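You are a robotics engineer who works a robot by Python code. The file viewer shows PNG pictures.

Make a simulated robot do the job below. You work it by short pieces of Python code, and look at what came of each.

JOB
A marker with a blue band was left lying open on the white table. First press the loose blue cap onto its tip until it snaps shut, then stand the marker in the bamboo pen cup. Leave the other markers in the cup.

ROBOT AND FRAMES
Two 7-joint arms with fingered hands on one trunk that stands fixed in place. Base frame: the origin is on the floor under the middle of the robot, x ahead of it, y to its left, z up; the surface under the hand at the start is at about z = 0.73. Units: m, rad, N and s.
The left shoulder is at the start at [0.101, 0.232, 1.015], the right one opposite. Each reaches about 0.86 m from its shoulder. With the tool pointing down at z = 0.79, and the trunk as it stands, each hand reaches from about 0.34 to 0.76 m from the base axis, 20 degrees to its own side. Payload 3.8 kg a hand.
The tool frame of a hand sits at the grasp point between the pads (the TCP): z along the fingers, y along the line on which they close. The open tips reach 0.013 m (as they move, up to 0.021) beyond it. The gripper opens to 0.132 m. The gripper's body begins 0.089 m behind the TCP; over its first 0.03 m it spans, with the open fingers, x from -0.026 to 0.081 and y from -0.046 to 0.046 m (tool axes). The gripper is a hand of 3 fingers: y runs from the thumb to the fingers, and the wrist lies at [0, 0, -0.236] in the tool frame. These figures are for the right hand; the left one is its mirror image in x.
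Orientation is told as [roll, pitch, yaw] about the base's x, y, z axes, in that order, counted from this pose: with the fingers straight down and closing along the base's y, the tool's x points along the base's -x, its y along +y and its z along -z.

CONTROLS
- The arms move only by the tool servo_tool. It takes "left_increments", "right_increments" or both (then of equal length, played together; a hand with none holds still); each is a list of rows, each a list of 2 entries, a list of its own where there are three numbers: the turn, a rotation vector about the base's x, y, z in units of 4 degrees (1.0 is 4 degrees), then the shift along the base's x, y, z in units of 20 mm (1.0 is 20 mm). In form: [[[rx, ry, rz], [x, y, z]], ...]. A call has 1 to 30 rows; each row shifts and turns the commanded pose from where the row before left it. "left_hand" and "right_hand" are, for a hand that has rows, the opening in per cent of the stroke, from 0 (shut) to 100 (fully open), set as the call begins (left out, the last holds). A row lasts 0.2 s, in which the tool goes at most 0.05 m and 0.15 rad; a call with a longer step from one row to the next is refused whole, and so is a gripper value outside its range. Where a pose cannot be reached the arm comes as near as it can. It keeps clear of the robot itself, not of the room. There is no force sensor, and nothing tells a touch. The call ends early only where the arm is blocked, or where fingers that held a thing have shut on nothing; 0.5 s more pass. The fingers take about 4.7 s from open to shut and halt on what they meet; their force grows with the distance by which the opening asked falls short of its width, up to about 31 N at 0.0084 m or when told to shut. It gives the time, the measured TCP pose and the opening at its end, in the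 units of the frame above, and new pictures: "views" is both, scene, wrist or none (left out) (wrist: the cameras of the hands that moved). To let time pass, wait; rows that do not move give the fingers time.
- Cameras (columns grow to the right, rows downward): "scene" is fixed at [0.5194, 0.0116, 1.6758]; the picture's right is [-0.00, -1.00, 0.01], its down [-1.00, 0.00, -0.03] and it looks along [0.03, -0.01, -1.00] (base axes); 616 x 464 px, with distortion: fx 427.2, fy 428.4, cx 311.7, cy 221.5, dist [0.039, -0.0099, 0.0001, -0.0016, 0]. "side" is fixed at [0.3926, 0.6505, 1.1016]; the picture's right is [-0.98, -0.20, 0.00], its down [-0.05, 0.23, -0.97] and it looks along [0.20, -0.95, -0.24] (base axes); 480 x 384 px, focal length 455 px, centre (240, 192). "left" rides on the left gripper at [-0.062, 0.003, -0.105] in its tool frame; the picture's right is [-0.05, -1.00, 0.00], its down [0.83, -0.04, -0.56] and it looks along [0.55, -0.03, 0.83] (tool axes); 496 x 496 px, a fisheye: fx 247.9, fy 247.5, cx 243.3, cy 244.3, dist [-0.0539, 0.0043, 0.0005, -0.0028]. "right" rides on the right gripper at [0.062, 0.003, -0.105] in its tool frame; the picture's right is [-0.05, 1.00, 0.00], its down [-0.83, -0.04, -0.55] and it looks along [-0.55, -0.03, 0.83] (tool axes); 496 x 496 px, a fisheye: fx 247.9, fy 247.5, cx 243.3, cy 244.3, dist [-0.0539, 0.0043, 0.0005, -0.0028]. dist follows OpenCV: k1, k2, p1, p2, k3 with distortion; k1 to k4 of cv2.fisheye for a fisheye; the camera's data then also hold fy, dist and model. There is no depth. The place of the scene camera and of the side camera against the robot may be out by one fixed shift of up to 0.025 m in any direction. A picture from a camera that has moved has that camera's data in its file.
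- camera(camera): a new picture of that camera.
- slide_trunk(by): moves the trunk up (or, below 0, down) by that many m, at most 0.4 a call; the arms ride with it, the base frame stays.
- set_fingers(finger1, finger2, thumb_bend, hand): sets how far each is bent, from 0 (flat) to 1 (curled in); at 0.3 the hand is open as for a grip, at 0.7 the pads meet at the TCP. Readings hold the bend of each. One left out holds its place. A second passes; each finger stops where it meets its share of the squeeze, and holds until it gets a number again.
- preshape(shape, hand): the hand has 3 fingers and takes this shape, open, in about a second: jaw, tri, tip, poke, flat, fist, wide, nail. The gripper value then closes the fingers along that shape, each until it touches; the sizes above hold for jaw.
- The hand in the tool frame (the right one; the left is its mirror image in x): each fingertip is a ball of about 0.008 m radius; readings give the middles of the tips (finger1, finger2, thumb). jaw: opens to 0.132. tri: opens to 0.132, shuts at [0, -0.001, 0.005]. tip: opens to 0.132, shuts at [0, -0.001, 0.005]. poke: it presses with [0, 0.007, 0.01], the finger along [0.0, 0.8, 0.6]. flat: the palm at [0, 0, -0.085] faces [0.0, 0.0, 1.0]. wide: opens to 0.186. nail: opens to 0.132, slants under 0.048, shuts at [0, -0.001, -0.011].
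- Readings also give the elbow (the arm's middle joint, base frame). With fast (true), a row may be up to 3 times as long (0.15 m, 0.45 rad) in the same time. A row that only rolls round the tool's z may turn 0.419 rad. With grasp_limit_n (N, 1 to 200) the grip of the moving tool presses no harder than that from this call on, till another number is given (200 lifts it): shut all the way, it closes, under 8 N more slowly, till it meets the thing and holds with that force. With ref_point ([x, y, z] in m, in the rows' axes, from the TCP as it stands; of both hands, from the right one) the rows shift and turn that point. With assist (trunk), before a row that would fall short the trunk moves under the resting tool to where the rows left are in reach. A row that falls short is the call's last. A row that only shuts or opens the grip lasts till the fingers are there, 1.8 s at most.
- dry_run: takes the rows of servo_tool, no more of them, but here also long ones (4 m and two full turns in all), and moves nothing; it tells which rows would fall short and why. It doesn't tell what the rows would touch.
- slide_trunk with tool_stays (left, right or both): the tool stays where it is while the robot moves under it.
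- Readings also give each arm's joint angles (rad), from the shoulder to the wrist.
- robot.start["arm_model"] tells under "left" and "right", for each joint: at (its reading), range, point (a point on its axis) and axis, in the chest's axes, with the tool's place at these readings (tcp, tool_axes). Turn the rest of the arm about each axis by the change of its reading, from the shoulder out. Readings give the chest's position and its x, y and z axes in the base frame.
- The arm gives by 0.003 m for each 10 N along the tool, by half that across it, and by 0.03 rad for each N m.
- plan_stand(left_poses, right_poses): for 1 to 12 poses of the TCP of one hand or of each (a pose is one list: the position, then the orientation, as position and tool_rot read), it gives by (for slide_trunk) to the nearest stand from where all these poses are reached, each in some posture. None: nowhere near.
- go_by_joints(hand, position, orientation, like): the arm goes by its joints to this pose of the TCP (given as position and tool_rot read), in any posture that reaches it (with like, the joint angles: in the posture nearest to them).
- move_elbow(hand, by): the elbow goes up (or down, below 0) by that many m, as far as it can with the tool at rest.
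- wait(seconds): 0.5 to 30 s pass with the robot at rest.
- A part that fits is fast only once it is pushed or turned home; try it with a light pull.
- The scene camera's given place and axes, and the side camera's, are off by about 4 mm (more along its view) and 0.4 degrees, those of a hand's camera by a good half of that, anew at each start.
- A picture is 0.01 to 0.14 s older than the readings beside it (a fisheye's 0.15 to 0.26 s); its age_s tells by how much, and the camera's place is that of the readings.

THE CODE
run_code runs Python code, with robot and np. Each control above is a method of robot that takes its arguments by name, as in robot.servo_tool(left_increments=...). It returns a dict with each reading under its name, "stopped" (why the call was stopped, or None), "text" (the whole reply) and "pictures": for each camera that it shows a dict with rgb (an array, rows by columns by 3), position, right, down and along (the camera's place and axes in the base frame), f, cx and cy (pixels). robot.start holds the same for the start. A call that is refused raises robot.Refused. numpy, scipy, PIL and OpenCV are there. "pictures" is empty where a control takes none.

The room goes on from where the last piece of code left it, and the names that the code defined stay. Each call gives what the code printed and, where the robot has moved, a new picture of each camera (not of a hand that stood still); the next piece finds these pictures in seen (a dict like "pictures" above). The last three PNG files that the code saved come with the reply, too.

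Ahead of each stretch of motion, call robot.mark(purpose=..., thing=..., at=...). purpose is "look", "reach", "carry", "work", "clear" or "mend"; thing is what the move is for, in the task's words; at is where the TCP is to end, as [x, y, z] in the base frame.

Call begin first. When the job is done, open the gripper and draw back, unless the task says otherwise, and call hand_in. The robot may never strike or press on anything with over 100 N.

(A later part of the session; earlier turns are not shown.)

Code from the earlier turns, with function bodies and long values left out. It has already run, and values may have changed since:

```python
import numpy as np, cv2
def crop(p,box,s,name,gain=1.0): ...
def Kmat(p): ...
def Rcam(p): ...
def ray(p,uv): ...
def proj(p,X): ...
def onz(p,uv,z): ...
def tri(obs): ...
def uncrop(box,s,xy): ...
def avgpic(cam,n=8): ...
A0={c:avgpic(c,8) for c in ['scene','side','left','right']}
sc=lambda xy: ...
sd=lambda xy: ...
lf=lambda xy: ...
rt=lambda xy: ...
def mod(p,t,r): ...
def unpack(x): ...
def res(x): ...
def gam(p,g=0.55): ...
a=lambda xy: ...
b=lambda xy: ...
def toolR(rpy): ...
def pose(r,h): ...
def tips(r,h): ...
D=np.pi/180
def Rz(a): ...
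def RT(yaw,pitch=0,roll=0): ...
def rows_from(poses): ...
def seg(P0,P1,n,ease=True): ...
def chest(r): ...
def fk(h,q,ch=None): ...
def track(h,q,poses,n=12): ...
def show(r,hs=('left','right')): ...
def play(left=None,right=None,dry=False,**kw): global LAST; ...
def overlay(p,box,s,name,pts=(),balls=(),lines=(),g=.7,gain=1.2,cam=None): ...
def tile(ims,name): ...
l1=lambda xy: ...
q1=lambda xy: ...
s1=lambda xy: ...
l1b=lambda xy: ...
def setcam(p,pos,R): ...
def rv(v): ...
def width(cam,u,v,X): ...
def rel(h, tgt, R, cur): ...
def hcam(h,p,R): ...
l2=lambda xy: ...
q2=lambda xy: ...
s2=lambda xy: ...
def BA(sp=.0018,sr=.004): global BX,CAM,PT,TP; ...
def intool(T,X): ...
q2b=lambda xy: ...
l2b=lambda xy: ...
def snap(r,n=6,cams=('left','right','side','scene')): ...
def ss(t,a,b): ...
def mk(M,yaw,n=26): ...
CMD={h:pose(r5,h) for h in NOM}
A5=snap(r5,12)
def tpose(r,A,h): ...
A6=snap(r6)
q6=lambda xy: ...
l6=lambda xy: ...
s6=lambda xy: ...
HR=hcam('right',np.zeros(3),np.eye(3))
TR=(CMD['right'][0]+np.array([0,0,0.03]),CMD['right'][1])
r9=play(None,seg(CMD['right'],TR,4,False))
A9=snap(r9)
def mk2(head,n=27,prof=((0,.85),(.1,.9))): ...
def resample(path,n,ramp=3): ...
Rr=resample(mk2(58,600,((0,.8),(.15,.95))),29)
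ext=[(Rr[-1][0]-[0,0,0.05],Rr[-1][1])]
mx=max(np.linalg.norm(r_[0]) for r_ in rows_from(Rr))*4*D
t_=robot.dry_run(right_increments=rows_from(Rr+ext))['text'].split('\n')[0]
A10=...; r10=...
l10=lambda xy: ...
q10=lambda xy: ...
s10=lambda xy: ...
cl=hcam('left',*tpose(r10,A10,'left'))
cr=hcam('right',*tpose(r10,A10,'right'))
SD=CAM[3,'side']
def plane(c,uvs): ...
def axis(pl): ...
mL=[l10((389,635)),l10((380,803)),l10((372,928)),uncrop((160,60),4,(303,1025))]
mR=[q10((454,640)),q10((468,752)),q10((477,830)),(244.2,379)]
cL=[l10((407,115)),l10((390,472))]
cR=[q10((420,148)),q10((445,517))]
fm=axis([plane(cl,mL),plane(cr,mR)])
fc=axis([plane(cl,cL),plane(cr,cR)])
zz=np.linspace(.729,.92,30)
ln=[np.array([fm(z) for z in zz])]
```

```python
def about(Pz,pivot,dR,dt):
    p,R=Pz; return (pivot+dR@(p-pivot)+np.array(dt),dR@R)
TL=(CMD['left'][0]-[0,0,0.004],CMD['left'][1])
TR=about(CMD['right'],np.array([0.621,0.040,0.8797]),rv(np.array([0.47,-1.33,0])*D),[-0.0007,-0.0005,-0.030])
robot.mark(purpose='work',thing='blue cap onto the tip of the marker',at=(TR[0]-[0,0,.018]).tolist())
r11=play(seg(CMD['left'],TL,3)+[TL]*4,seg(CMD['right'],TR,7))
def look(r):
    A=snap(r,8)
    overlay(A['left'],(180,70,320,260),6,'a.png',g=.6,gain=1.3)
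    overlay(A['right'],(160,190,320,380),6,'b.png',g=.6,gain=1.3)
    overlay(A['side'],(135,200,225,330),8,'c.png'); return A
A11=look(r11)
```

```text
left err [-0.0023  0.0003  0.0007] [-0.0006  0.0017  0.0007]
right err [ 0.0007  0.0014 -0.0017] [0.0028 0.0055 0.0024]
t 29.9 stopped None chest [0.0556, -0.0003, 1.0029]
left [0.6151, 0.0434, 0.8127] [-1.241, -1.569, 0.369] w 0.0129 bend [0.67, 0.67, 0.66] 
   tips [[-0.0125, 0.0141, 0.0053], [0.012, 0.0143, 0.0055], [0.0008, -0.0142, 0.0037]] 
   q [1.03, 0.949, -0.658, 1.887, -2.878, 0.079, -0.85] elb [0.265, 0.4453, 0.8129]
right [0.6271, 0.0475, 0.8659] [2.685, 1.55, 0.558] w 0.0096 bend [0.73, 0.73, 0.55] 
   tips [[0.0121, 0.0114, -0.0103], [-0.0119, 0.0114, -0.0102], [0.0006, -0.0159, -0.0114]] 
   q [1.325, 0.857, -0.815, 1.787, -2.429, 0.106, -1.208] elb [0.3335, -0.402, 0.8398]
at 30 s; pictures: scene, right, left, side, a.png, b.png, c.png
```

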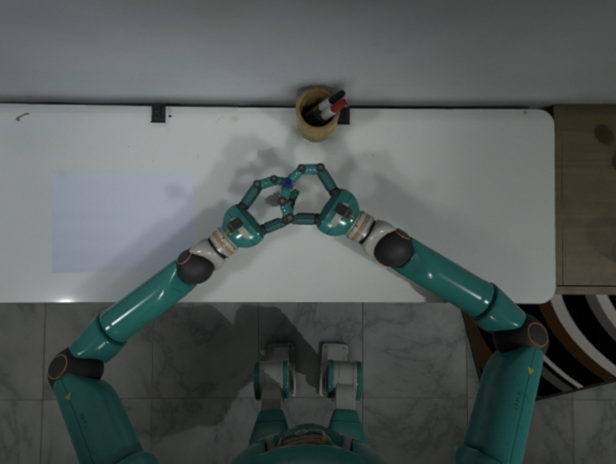

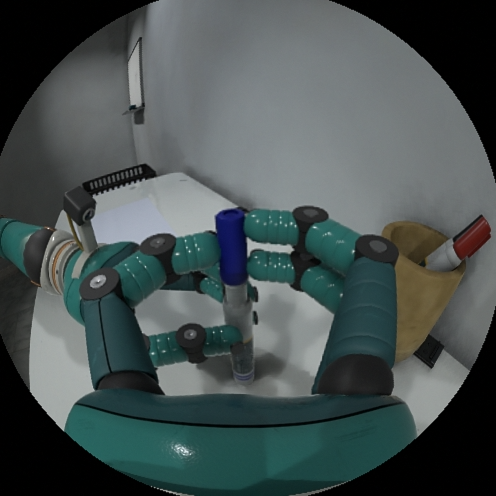

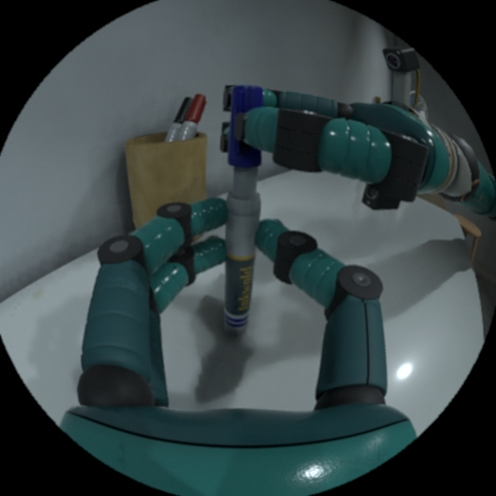

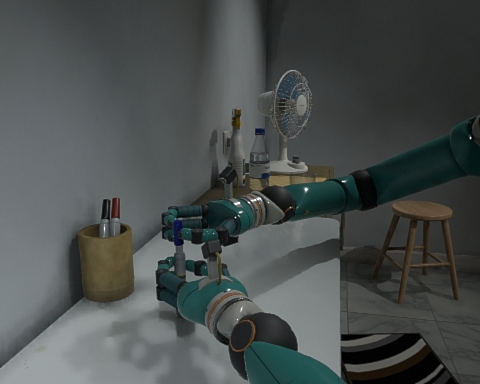

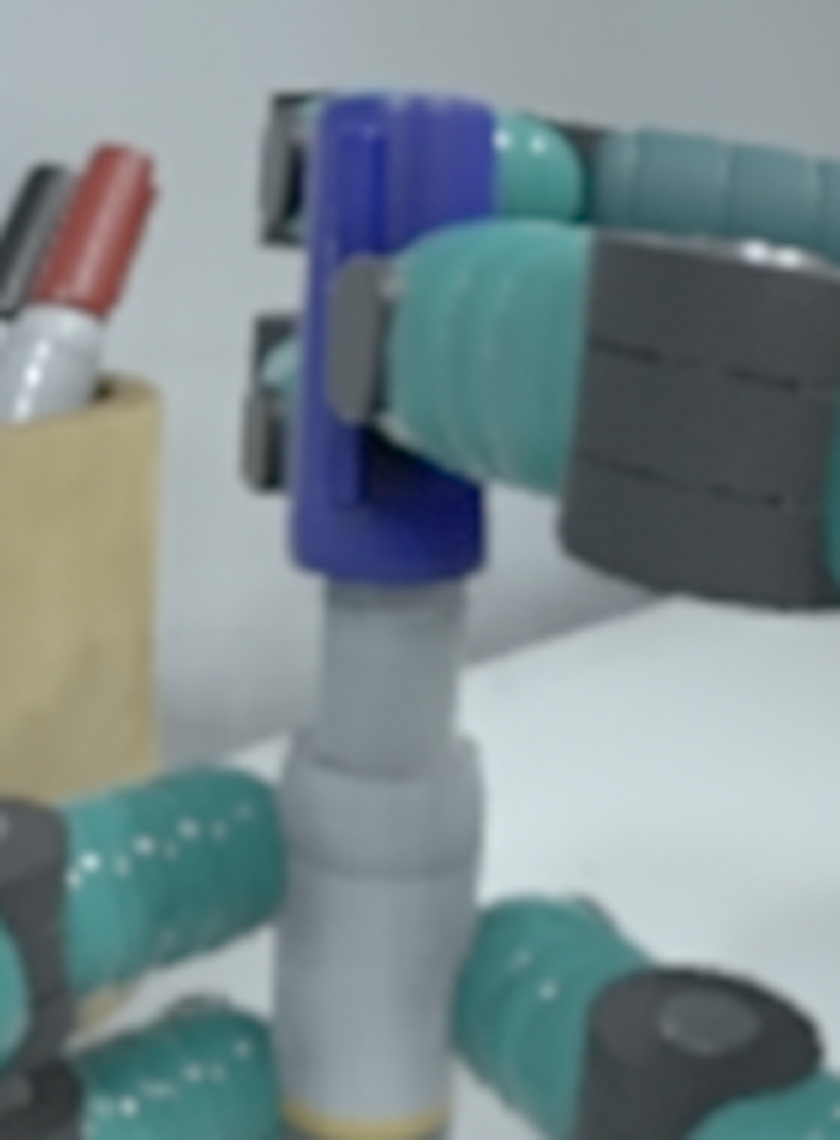

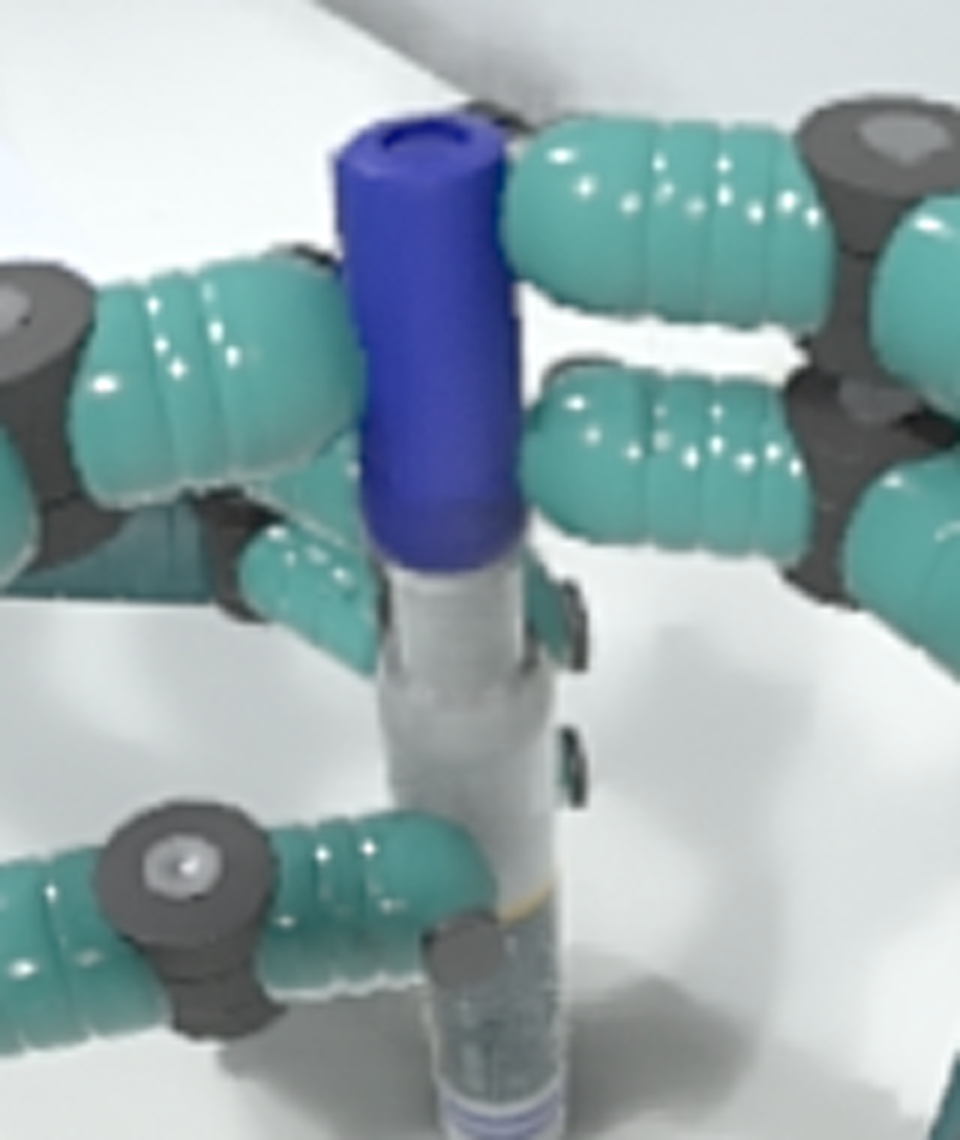

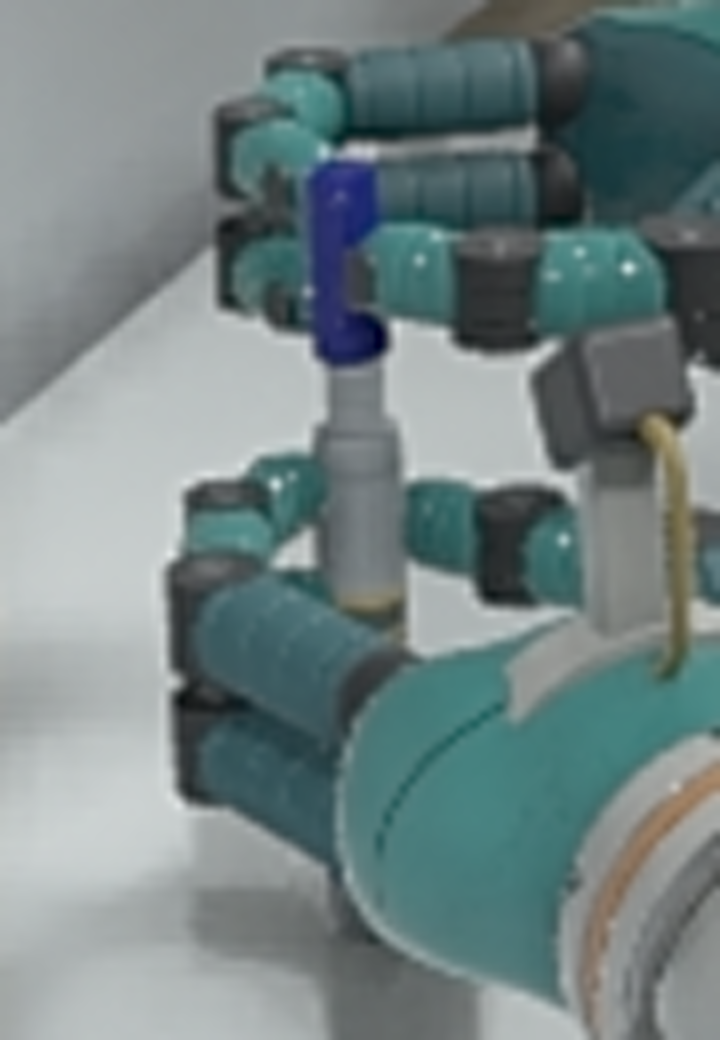

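```python
p,R=CMD['right']
path=[(p+np.array(d),R) for d in [(0,0,0),(0,-.0007,-.0007),(0,-.001,-.002),(0,-.001,-.005),(0,-.001,-.008),(0,-.001,-.011),(0,-.001,-.0135)]]
r12=play(None,path,grasp_limit_n=15)
A12=look(r12)
```

```text
right err [-0.0009  0.0003 -0.0005] [0.0041 0.004  0.0024]
t 31.3 stopped None chest [0.0556, -0.0003, 1.003]
left [0.6152, 0.0433, 0.8128] [-1.085, -1.567, 0.211] w 0.0129 bend [0.67, 0.67, 0.66] 
   tips [[-0.0125, 0.0141, 0.0053], [0.012, 0.0143, 0.0055], [0.0008, -0.0142, 0.0037]] 
   q [1.031, 0.949, -0.66, 1.887, -2.878, 0.079, -0.85] elb [0.265, 0.4453, 0.8129]
right [0.6255, 0.0454, 0.8536] [2.7, 1.548, 0.573] w 0.0081 bend [0.74, 0.74, 0.55] 
   tips [[0.0128, 0.0108, -0.0115], [-0.0119, 0.0097, -0.0112], [0.0006, -0.0159, -0.0114]] 
   q [1.309, 0.852, -0.829, 1.768, -2.436, 0.075, -1.22] elb [0.3295, -0.3968, 0.8373]
at 31 s; pictures: scene, right, left, side, a.png, b.png, c.png
```

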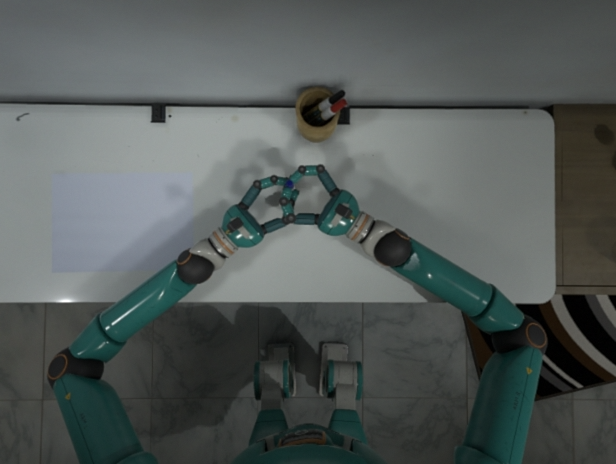

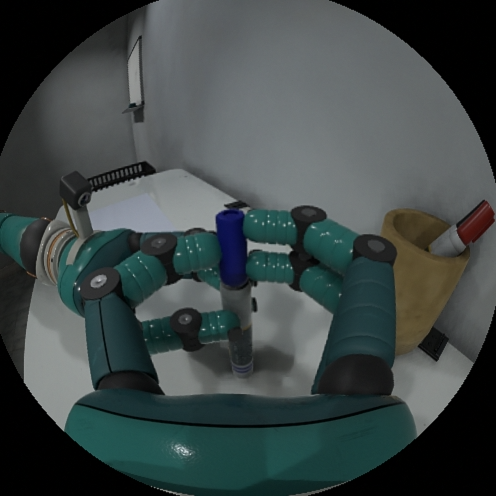

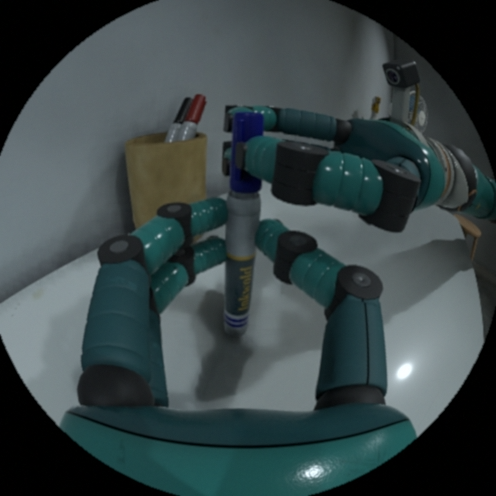

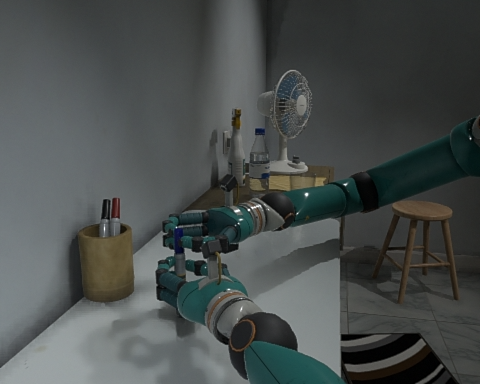

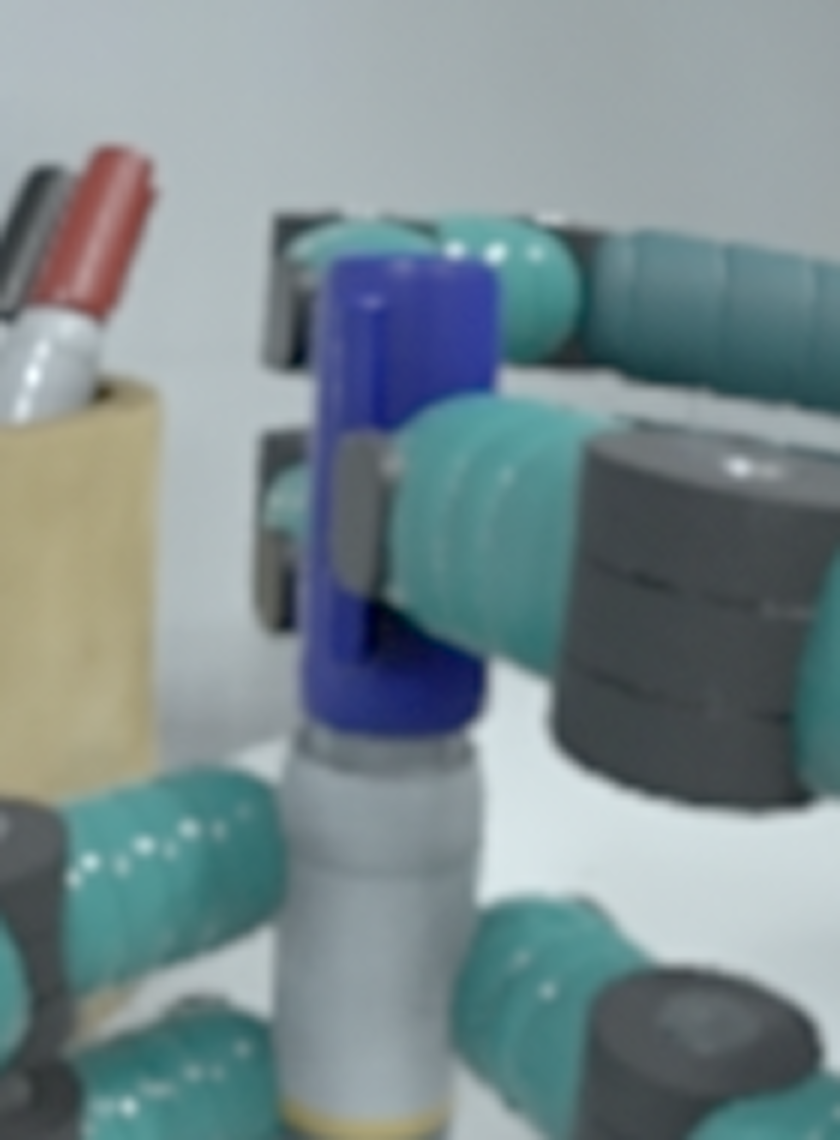

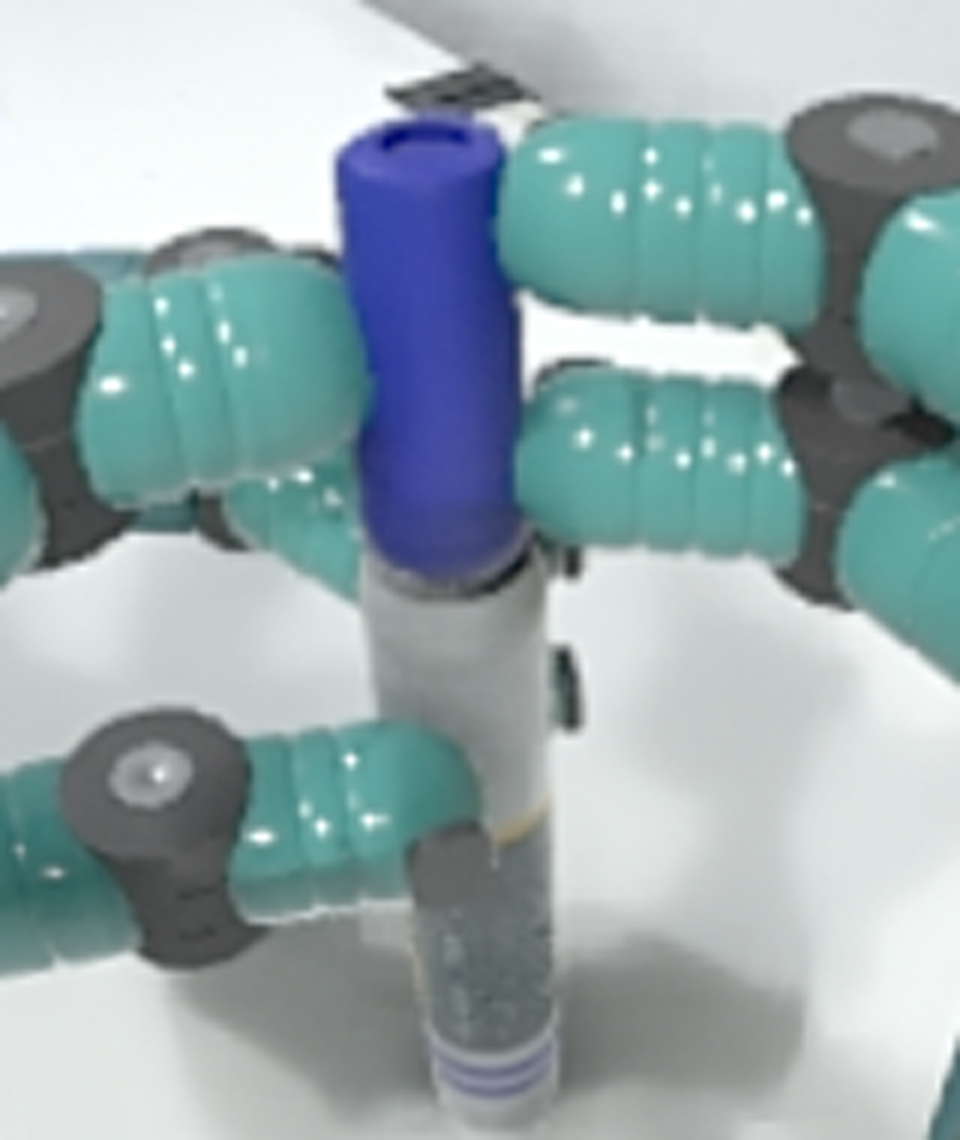

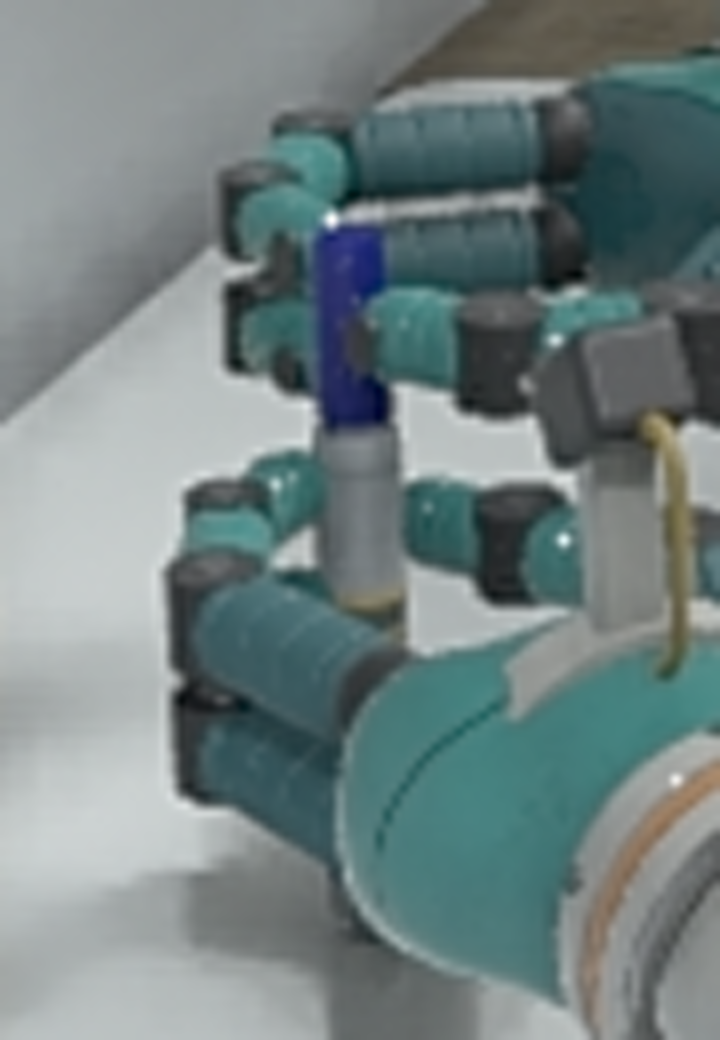

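```python
p,R=CMD['right']
path=[(p-np.array([0,0,d]),R) for d in [0,.001,.003,.005,.007,.007]]
robot.mark(purpose='work',thing='blue cap pressed until it snaps shut',at=path[-1][0].tolist())
r13=play(None,path,grasp_limit_n=22)
A13=look(r13)
```

```text
right err [0.0004 0.0023 0.0041] [ 0.0099 -0.0041  0.0074]
t 32.4 stopped None chest [0.0556, 0.0001, 1.0029]
left [0.615, 0.0436, 0.8127] [-1.036, -1.568, 0.163] w 0.013 bend [0.67, 0.67, 0.66] 
   tips [[-0.0125, 0.0141, 0.0053], [0.012, 0.0143, 0.0055], [0.0008, -0.0142, 0.0037]] 
   q [1.031, 0.949, -0.66, 1.885, -2.878, 0.079, -0.85] elb [0.265, 0.4453, 0.8129]
right [0.6268, 0.0474, 0.8512] [2.715, 1.538, 0.593] w 0.0062 bend [0.74, 0.74, 0.56] 
   tips [[0.0128, 0.0108, -0.0115], [-0.0119, 0.0097, -0.0112], [0.0005, -0.0146, -0.0119]] 
   q [1.306, 0.846, -0.834, 1.761, -2.438, 0.059, -1.227] elb [0.3287, -0.3972, 0.8337]
at 32 s; pictures: scene, side, a.png, b.png, c.png
```

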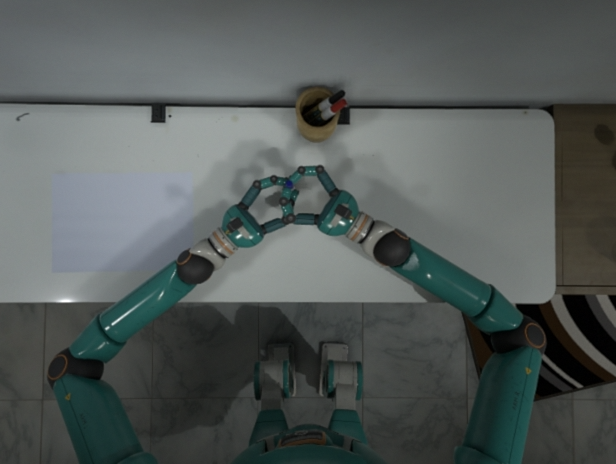

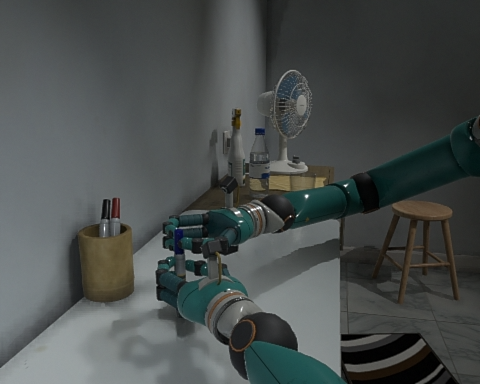

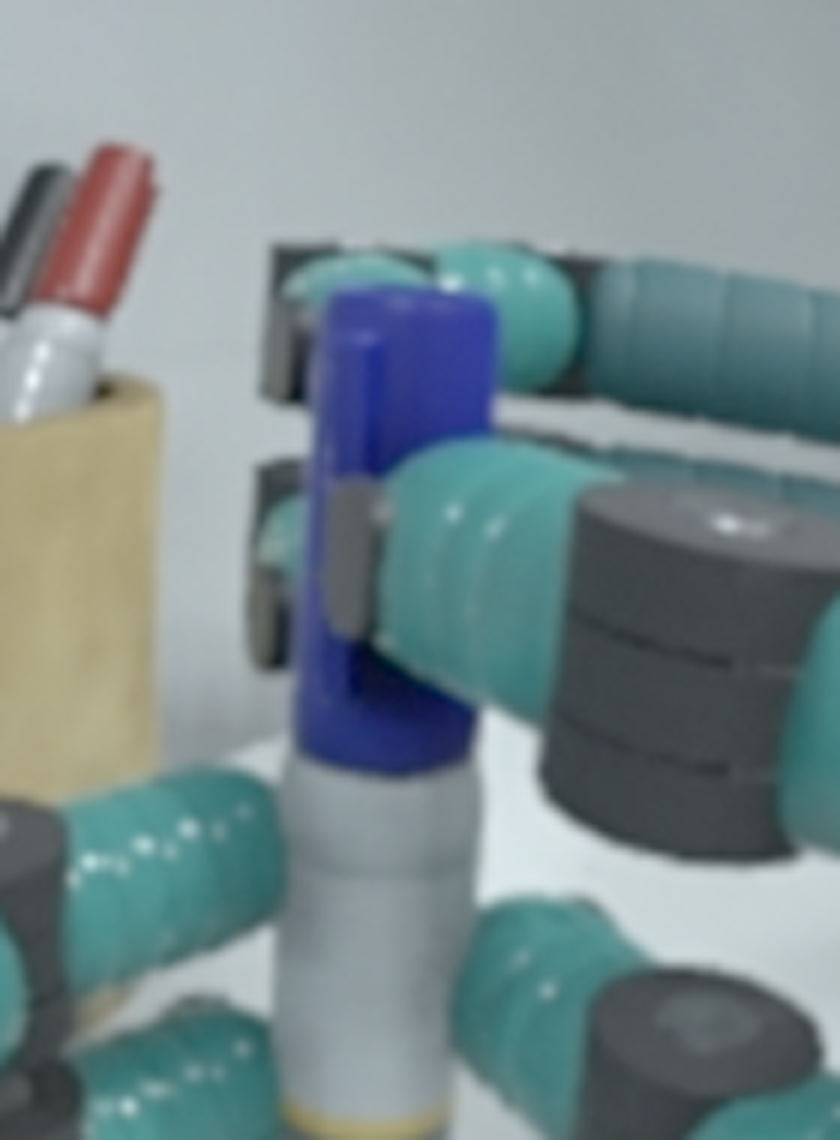

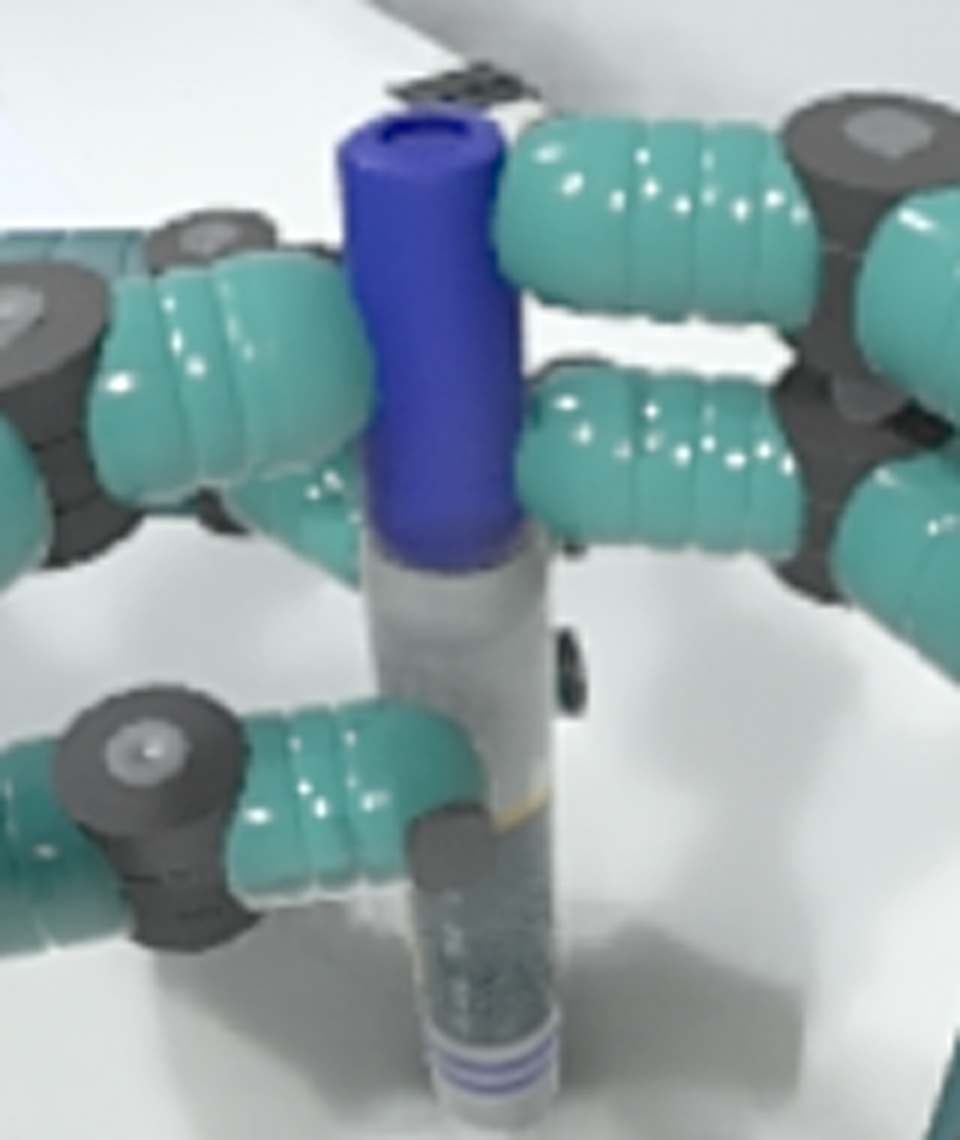

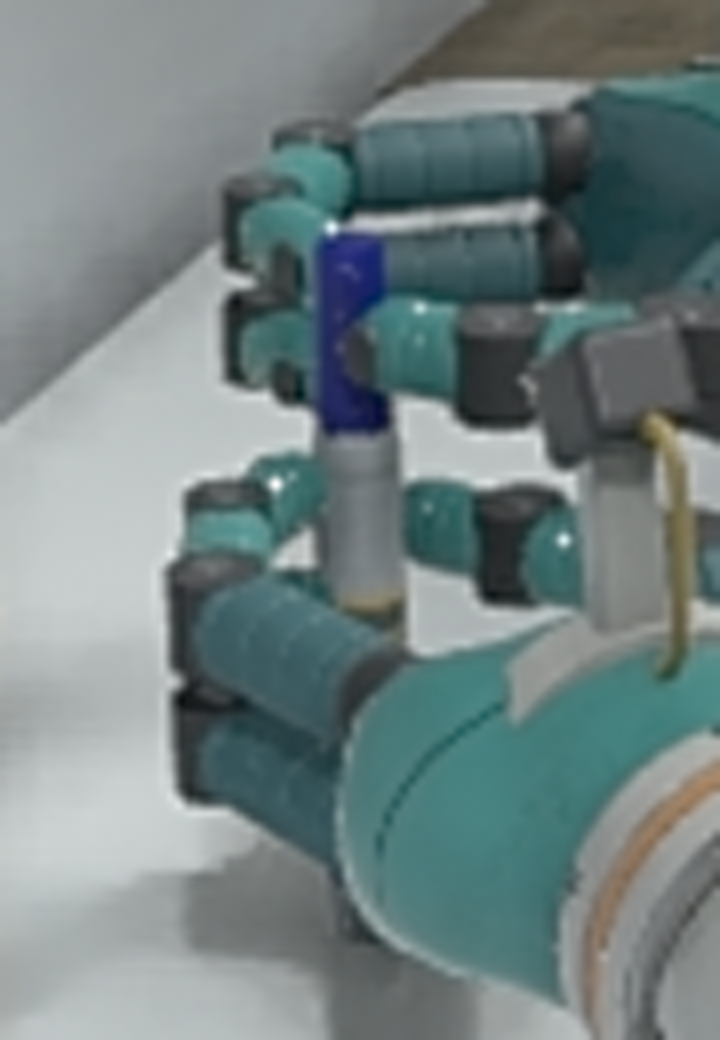

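```python
p,R=CMD['right']
path=[(p+np.array([0,0,d]),R) for d in [0,.0015,.003,.004,.005,.0065,.008,.009]]
robot.mark(purpose='work',thing='blue cap, light pull to check that it holds',at=path[-1][0].tolist())
r14=play(None,path,grasp_limit_n=2.5)
A14=look(r14)
```

```text
right err [ 0.0009  0.001  -0.0024] [0.0013 0.007  0.0003]
t 34.1 stopped None chest [0.0539, 0.0, 1.0025]
left [0.6142, 0.0444, 0.8115] [-1.711, -1.566, 0.837] w 0.013 bend [0.67, 0.67, 0.66] 
   tips [[-0.0125, 0.0141, 0.0053], [0.0118, 0.0143, 0.0048], [0.0008, -0.0142, 0.0037]] 
   q [1.031, 0.949, -0.658, 1.887, -2.878, 0.079, -0.85] elb [0.265, 0.4453, 0.8129]
right [0.6273, 0.0461, 0.8537] [2.659, 1.552, 0.53] w 0.0082 bend [0.73, 0.73, 0.55] 
   tips [[0.0118, 0.0108, -0.0111], [-0.0125, 0.0114, -0.0098], [-0.0005, -0.0158, -0.0117]] 
   q [1.312, 0.852, -0.829, 1.77, -2.431, 0.08, -1.222] elb [0.3313, -0.3976, 0.8374]
at 34 s; pictures: scene, right, left, side, a.png, b.png, c.png
```

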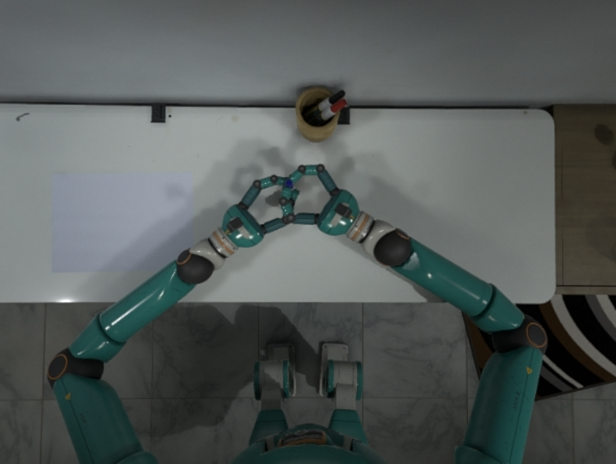

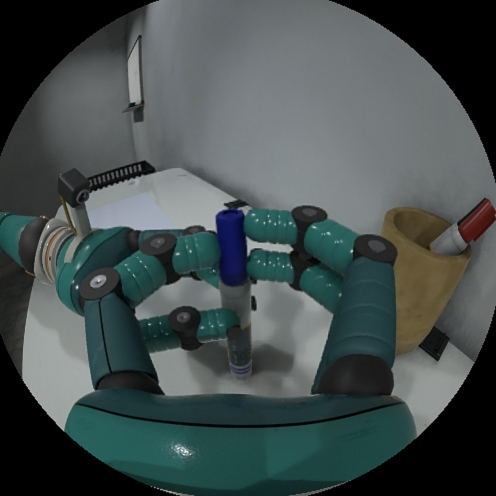

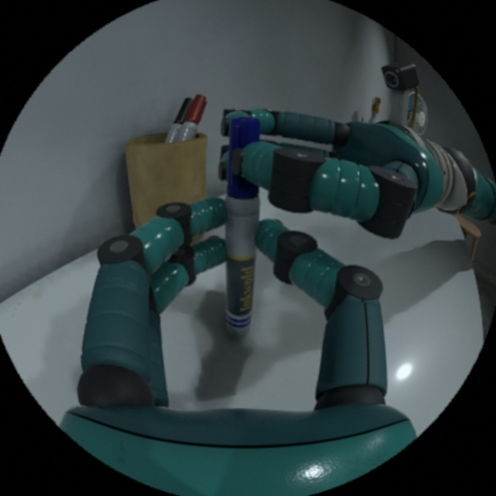

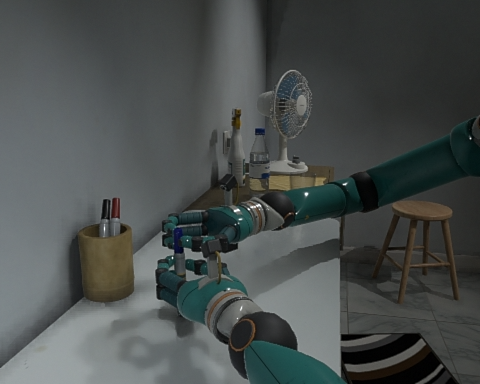

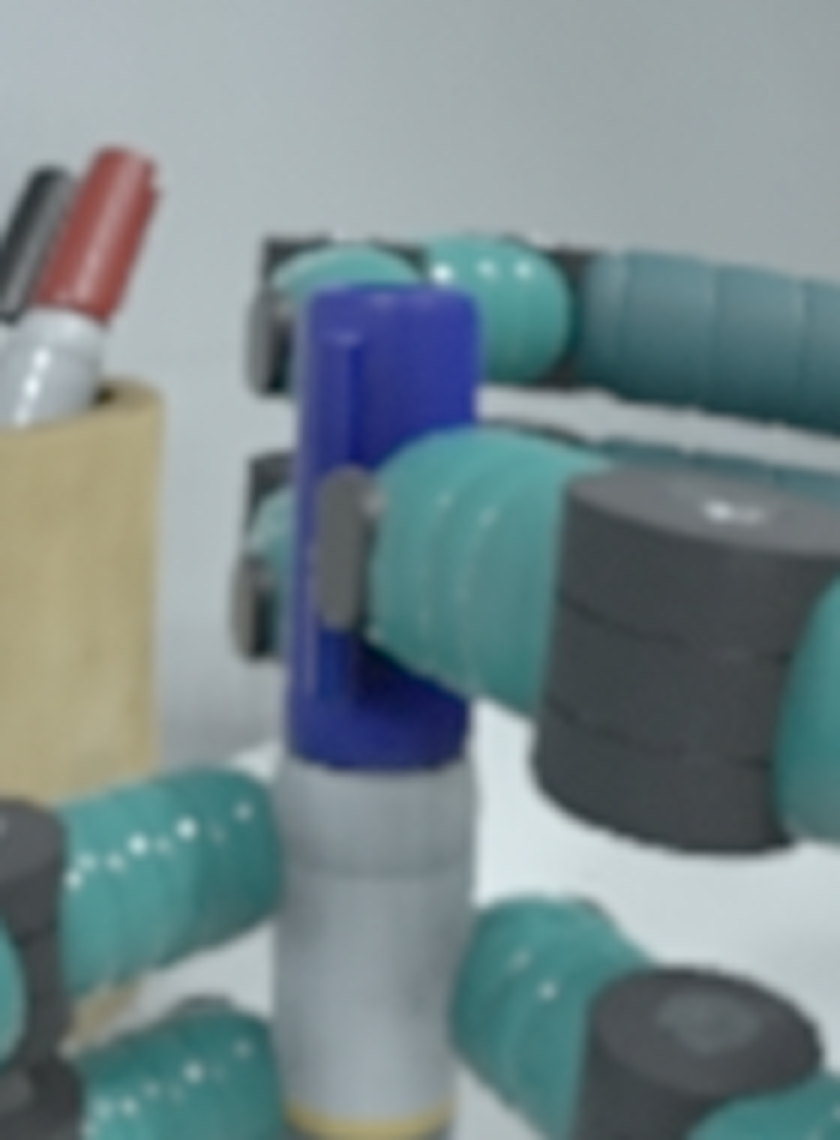

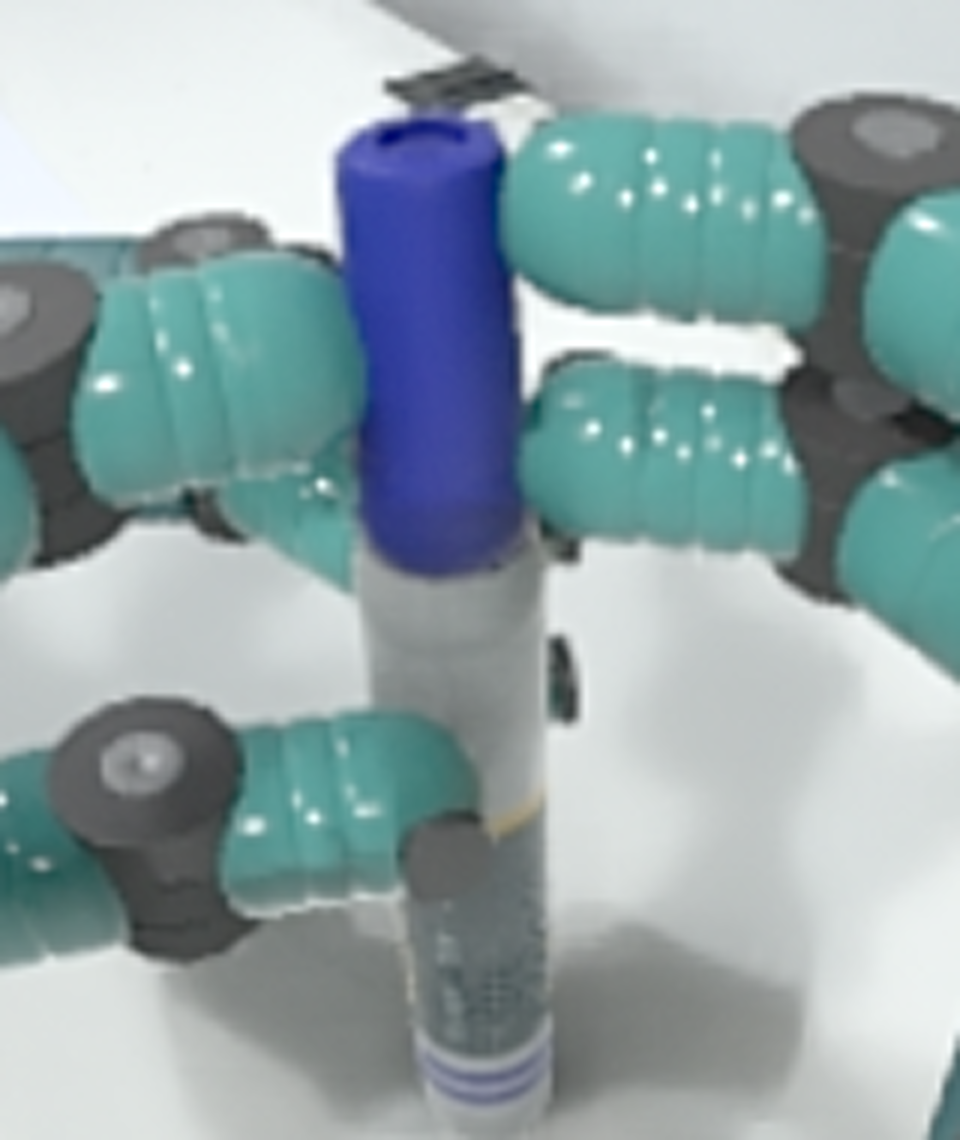

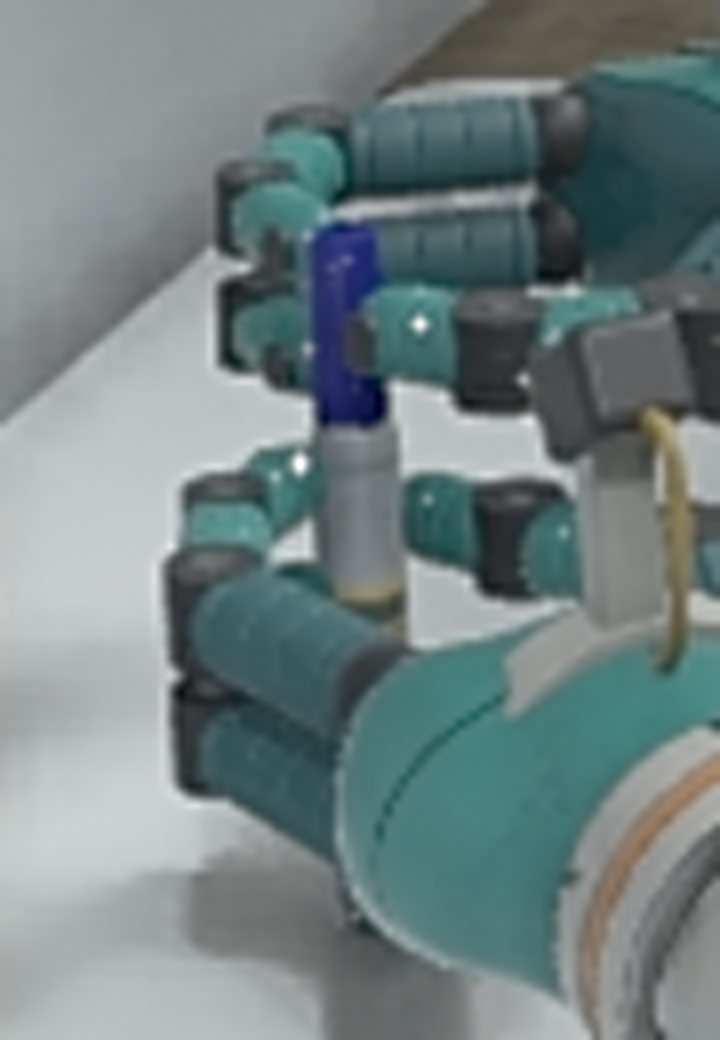

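```python
A14=snap(r14,12)
overlay(A14['left'],(115,80,225,215),8,'a.png',g=.6,gain=1.3)
overlay(A10['right'],(380,230,496,380),7,'b.png',g=.6,gain=1.3)
overlay(A5['right'],(35,180,165,305),8,'c.png',g=.55,gain=1.3);
```

```text
at 34 s; pictures: a.png, b.png, c.png
```

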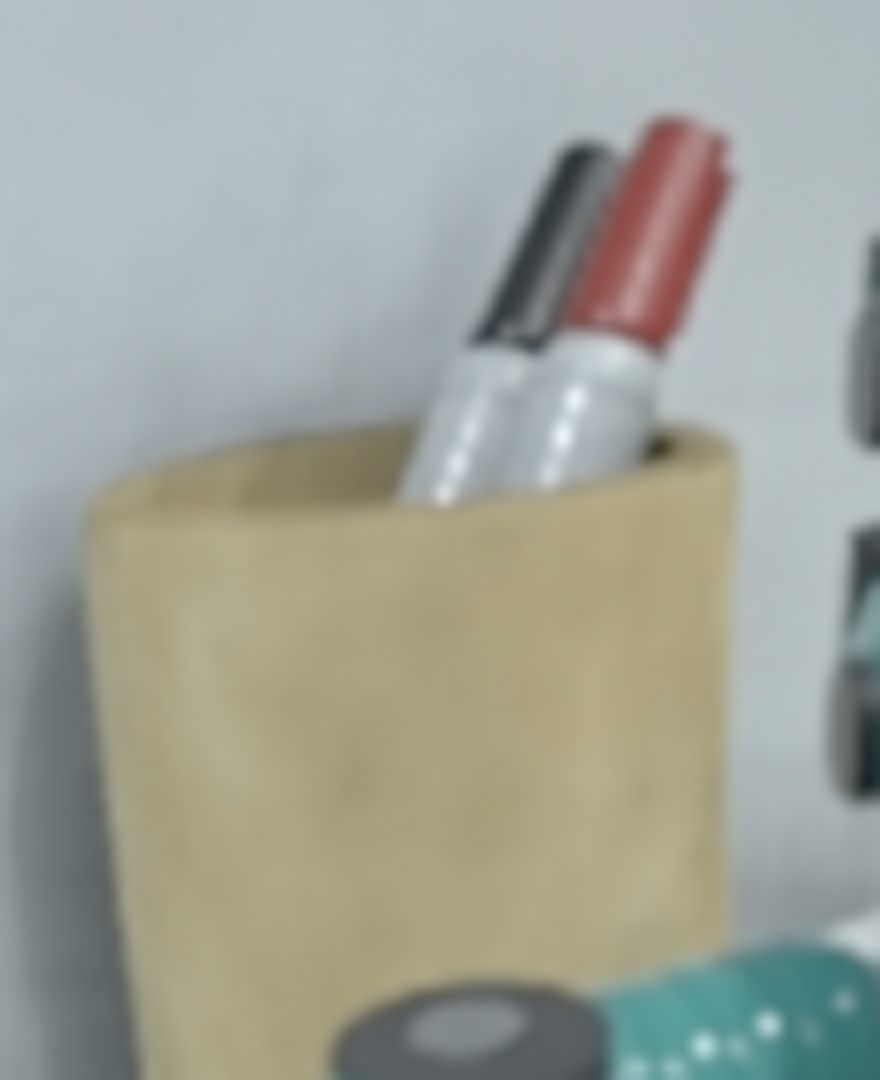

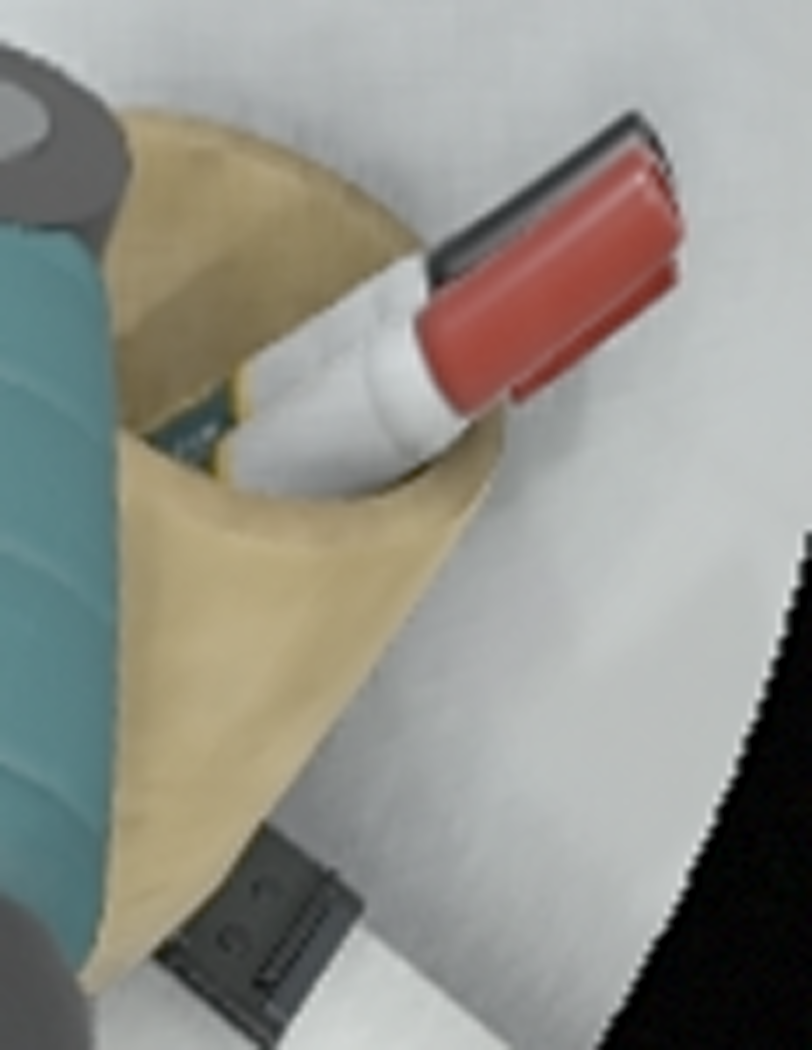

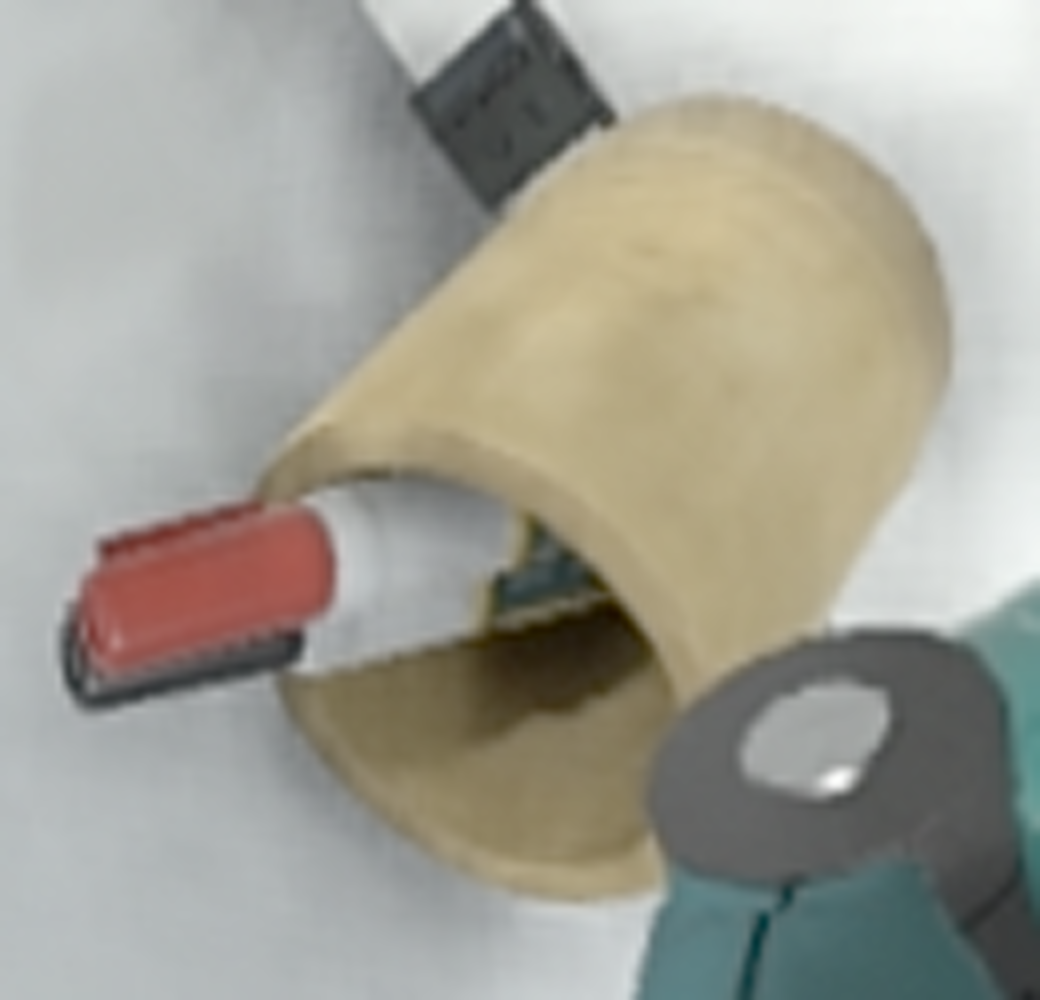

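```python
overlay(A6['left'],(310,50,430,190),7,'a.png',g=.55,gain=1.4)
overlay(A0['side'],(190,95,300,225),8,'b.png',g=.6,gain=1.3)
overlay(A14['right'],(370,185,496,365),6,'c.png',g=.55,gain=1.3);
```

```text
at 34 s; pictures: a.png, b.png, c.png
```

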